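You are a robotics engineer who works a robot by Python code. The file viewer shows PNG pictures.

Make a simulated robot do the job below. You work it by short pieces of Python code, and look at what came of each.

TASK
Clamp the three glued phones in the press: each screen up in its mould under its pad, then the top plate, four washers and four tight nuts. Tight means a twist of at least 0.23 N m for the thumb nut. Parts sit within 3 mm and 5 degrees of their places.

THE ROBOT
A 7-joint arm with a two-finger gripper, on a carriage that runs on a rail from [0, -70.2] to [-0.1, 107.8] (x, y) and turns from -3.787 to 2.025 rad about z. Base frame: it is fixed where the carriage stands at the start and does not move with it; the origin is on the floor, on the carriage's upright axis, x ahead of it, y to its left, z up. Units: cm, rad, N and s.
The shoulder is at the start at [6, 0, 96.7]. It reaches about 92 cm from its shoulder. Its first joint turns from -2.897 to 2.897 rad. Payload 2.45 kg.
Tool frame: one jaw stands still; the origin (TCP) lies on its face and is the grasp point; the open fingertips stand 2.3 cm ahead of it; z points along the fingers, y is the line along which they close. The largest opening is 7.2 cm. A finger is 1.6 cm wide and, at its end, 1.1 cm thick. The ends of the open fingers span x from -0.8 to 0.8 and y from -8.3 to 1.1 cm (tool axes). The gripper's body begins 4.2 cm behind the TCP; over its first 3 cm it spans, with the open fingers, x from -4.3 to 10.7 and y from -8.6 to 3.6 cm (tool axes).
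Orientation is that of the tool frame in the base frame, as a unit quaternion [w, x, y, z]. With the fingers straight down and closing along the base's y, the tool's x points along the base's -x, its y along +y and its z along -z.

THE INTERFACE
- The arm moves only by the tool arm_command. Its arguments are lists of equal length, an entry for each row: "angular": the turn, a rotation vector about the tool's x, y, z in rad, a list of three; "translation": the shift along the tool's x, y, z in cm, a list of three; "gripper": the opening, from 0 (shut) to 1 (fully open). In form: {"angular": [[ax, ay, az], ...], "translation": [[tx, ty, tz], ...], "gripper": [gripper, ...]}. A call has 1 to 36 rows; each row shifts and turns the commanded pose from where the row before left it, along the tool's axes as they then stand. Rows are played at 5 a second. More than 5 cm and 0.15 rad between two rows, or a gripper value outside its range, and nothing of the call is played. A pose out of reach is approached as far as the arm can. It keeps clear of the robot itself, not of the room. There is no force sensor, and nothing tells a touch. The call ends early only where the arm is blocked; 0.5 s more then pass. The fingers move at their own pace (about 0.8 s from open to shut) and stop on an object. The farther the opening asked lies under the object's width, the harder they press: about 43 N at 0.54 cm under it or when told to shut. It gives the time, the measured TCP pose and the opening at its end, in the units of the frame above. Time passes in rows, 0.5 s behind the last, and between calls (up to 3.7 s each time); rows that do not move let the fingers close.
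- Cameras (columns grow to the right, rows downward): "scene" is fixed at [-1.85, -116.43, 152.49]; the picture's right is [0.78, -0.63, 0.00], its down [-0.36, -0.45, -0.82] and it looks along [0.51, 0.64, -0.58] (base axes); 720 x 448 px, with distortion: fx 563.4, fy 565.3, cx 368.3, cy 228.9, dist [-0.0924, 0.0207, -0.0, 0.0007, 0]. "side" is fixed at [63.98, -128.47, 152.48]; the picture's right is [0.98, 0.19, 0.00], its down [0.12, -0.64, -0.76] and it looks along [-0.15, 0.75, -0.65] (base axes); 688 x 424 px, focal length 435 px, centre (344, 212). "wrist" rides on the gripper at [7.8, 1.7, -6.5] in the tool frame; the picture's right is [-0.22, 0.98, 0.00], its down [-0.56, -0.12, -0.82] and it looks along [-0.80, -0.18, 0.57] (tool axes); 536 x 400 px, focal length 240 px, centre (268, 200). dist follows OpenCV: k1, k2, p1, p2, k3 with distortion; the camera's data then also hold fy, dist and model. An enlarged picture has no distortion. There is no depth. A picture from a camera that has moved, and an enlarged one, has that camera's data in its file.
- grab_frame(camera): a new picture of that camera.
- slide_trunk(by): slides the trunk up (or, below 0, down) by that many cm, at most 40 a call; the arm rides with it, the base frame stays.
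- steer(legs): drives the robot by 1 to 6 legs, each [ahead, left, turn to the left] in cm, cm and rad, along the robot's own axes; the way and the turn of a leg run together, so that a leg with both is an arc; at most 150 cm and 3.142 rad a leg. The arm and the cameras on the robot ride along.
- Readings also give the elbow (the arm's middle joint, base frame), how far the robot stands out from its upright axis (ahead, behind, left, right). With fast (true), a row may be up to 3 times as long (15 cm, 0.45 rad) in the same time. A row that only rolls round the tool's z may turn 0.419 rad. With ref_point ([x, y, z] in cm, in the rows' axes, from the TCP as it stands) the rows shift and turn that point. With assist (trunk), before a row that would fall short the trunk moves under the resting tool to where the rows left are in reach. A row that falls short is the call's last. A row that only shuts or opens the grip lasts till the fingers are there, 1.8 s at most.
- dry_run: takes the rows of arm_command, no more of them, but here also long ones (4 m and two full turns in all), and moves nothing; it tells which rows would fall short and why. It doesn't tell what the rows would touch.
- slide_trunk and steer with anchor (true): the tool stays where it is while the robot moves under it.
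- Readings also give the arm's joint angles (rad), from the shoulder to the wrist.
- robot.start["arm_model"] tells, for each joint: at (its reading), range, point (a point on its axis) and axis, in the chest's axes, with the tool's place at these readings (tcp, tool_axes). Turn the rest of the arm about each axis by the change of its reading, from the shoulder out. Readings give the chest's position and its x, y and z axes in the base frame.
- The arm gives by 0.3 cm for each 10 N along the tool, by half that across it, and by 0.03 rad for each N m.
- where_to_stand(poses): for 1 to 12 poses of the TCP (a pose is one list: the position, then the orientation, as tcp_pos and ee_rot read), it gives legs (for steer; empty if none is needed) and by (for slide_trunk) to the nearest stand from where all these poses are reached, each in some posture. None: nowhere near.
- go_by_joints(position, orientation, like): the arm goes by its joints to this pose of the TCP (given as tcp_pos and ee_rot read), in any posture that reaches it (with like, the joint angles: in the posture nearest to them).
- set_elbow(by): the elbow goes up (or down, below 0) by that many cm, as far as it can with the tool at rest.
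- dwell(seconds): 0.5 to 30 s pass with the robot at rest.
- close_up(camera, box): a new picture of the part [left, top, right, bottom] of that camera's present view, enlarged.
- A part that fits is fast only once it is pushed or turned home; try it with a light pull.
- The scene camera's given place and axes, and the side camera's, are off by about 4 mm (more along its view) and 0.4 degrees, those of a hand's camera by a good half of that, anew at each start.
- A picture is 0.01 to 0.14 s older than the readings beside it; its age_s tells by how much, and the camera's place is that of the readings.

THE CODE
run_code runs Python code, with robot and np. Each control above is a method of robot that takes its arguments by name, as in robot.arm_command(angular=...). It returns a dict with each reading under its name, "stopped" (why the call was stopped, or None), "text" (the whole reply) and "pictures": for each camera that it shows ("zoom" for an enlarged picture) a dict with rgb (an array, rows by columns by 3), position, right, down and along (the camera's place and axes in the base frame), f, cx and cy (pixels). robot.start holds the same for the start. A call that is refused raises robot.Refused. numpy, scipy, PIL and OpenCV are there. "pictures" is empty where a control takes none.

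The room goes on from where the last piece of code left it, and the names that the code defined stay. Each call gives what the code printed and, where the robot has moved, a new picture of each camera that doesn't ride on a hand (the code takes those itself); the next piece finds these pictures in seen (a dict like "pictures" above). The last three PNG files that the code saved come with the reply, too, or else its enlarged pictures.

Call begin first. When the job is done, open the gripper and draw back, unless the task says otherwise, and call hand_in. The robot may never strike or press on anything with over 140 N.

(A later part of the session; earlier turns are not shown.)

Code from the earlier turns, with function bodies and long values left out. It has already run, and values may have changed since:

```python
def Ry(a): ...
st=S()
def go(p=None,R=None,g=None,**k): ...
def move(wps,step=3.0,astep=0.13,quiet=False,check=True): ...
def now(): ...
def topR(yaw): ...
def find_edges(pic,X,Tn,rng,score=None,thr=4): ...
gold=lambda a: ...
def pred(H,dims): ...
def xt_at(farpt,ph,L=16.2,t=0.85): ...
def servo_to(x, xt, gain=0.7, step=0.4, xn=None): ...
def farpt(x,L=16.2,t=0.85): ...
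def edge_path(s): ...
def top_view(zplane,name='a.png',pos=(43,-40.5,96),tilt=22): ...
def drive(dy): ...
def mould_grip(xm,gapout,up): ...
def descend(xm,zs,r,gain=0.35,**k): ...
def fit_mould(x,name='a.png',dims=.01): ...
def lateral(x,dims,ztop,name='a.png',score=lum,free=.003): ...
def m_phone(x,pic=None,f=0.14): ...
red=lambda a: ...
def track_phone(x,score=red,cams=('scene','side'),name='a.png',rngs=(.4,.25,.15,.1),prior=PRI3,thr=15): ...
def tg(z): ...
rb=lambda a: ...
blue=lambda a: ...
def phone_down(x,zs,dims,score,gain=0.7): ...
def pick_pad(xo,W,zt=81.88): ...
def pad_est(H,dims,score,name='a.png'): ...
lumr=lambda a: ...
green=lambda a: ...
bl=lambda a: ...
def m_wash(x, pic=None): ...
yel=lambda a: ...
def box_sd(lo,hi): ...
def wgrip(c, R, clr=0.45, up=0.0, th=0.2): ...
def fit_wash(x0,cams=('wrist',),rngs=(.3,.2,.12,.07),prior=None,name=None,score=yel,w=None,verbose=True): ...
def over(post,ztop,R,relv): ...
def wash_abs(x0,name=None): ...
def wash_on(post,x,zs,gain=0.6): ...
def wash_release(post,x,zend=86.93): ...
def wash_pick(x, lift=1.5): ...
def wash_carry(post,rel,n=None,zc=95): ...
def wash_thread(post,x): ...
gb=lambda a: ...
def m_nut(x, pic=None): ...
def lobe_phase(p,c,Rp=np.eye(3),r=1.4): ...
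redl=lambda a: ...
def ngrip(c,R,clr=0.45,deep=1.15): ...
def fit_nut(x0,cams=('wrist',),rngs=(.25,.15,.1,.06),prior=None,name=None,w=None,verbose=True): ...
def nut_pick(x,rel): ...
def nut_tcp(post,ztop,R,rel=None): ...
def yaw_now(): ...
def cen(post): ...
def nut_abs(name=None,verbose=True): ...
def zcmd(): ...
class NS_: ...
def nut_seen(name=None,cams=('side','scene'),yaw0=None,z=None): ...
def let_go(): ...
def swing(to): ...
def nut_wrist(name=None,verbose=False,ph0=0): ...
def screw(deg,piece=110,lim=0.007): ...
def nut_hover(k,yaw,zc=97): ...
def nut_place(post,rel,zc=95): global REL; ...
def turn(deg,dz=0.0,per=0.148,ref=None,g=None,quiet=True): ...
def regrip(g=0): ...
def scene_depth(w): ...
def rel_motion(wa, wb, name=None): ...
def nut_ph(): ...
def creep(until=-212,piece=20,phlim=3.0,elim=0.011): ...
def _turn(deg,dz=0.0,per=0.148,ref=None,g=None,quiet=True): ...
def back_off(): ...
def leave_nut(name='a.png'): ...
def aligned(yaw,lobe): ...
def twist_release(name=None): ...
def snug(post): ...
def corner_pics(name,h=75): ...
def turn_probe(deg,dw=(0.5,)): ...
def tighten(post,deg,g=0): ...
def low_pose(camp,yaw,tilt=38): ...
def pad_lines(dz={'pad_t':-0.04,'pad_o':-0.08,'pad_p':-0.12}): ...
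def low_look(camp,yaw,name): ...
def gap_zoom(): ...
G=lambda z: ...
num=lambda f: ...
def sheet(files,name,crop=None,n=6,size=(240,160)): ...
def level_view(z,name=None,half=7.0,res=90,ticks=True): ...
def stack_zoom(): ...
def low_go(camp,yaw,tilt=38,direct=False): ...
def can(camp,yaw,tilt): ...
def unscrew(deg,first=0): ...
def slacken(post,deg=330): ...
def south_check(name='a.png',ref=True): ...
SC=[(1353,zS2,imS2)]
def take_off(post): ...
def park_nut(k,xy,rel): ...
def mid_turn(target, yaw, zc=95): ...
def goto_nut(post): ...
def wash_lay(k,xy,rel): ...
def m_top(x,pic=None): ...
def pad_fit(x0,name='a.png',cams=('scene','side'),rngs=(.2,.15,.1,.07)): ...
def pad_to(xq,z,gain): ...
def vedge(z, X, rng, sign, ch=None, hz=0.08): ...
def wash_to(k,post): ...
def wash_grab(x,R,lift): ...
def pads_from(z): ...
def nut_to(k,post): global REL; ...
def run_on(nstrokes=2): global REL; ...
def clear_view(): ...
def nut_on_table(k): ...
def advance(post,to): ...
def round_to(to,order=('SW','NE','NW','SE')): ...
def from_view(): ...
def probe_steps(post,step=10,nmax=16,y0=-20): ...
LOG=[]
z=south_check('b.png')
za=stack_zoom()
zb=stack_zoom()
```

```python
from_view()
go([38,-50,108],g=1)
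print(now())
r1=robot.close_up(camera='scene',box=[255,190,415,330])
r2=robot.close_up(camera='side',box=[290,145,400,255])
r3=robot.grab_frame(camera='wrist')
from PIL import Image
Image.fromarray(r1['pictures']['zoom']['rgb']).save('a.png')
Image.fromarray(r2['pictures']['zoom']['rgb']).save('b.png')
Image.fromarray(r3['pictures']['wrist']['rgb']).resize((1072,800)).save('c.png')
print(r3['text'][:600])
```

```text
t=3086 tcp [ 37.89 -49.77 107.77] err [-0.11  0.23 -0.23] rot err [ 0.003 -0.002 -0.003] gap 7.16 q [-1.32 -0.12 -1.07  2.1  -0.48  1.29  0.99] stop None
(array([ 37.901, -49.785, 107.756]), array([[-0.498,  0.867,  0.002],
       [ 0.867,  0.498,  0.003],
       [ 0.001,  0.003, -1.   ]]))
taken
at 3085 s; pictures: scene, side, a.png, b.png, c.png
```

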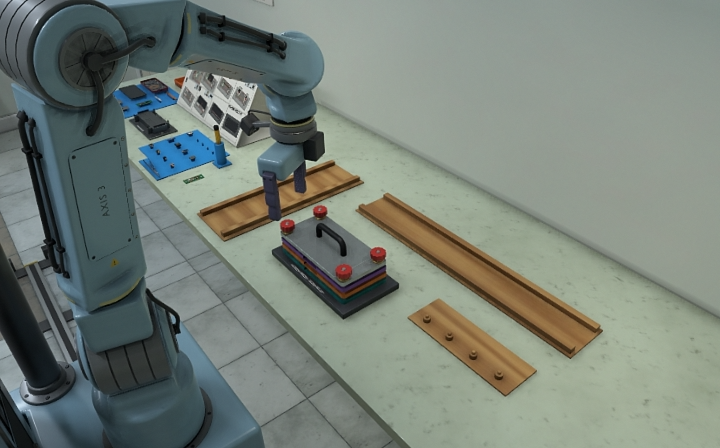

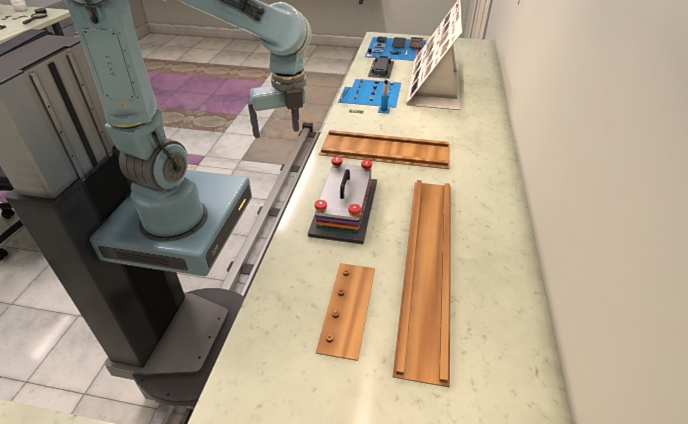

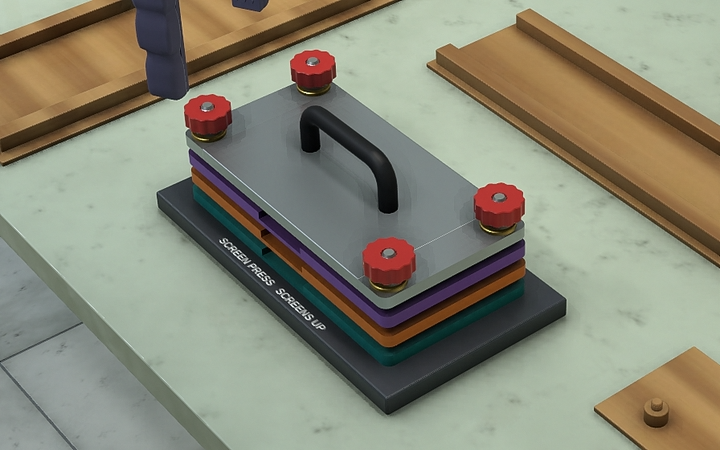

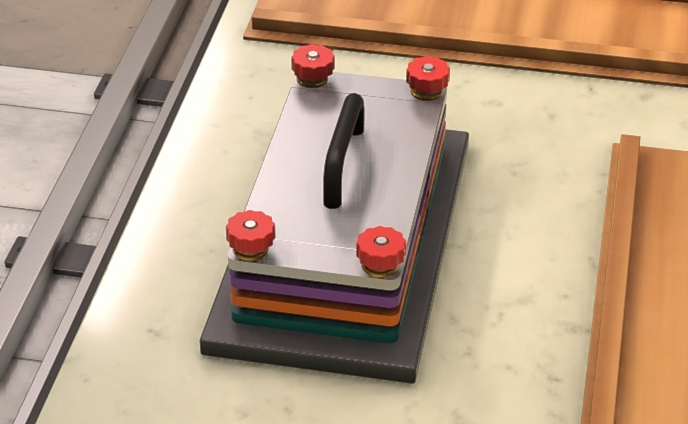

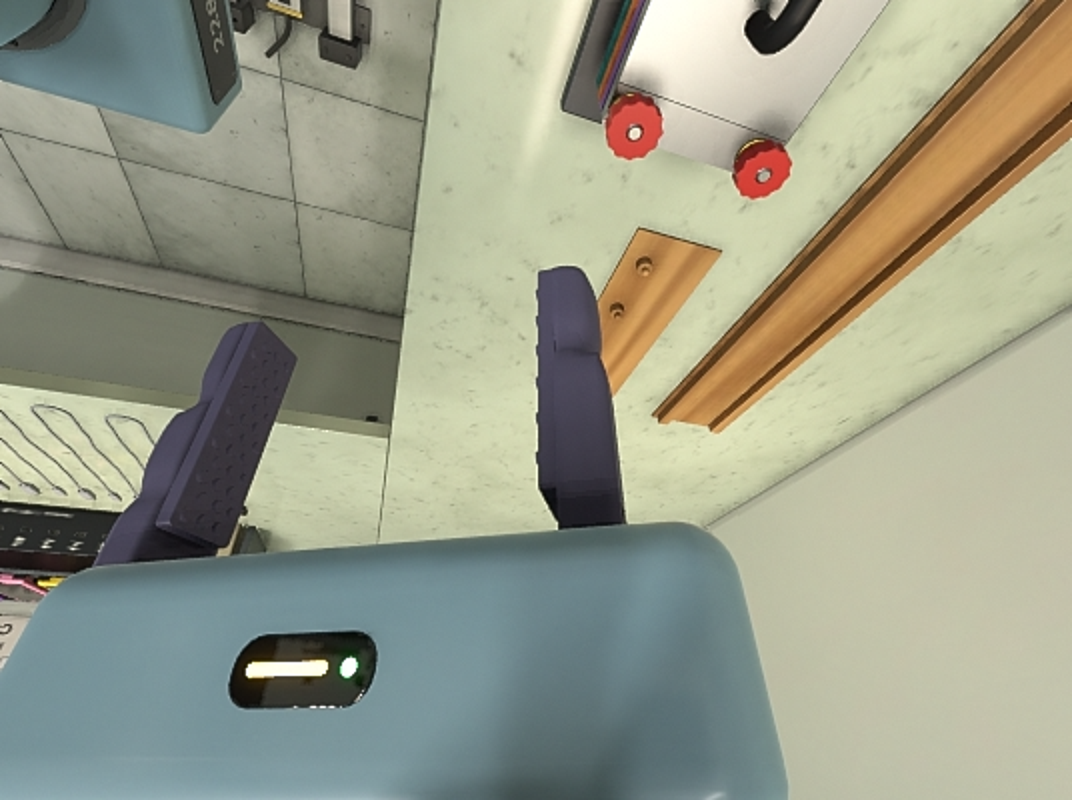

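Request:
hand_in()

```text
Handed in.
```

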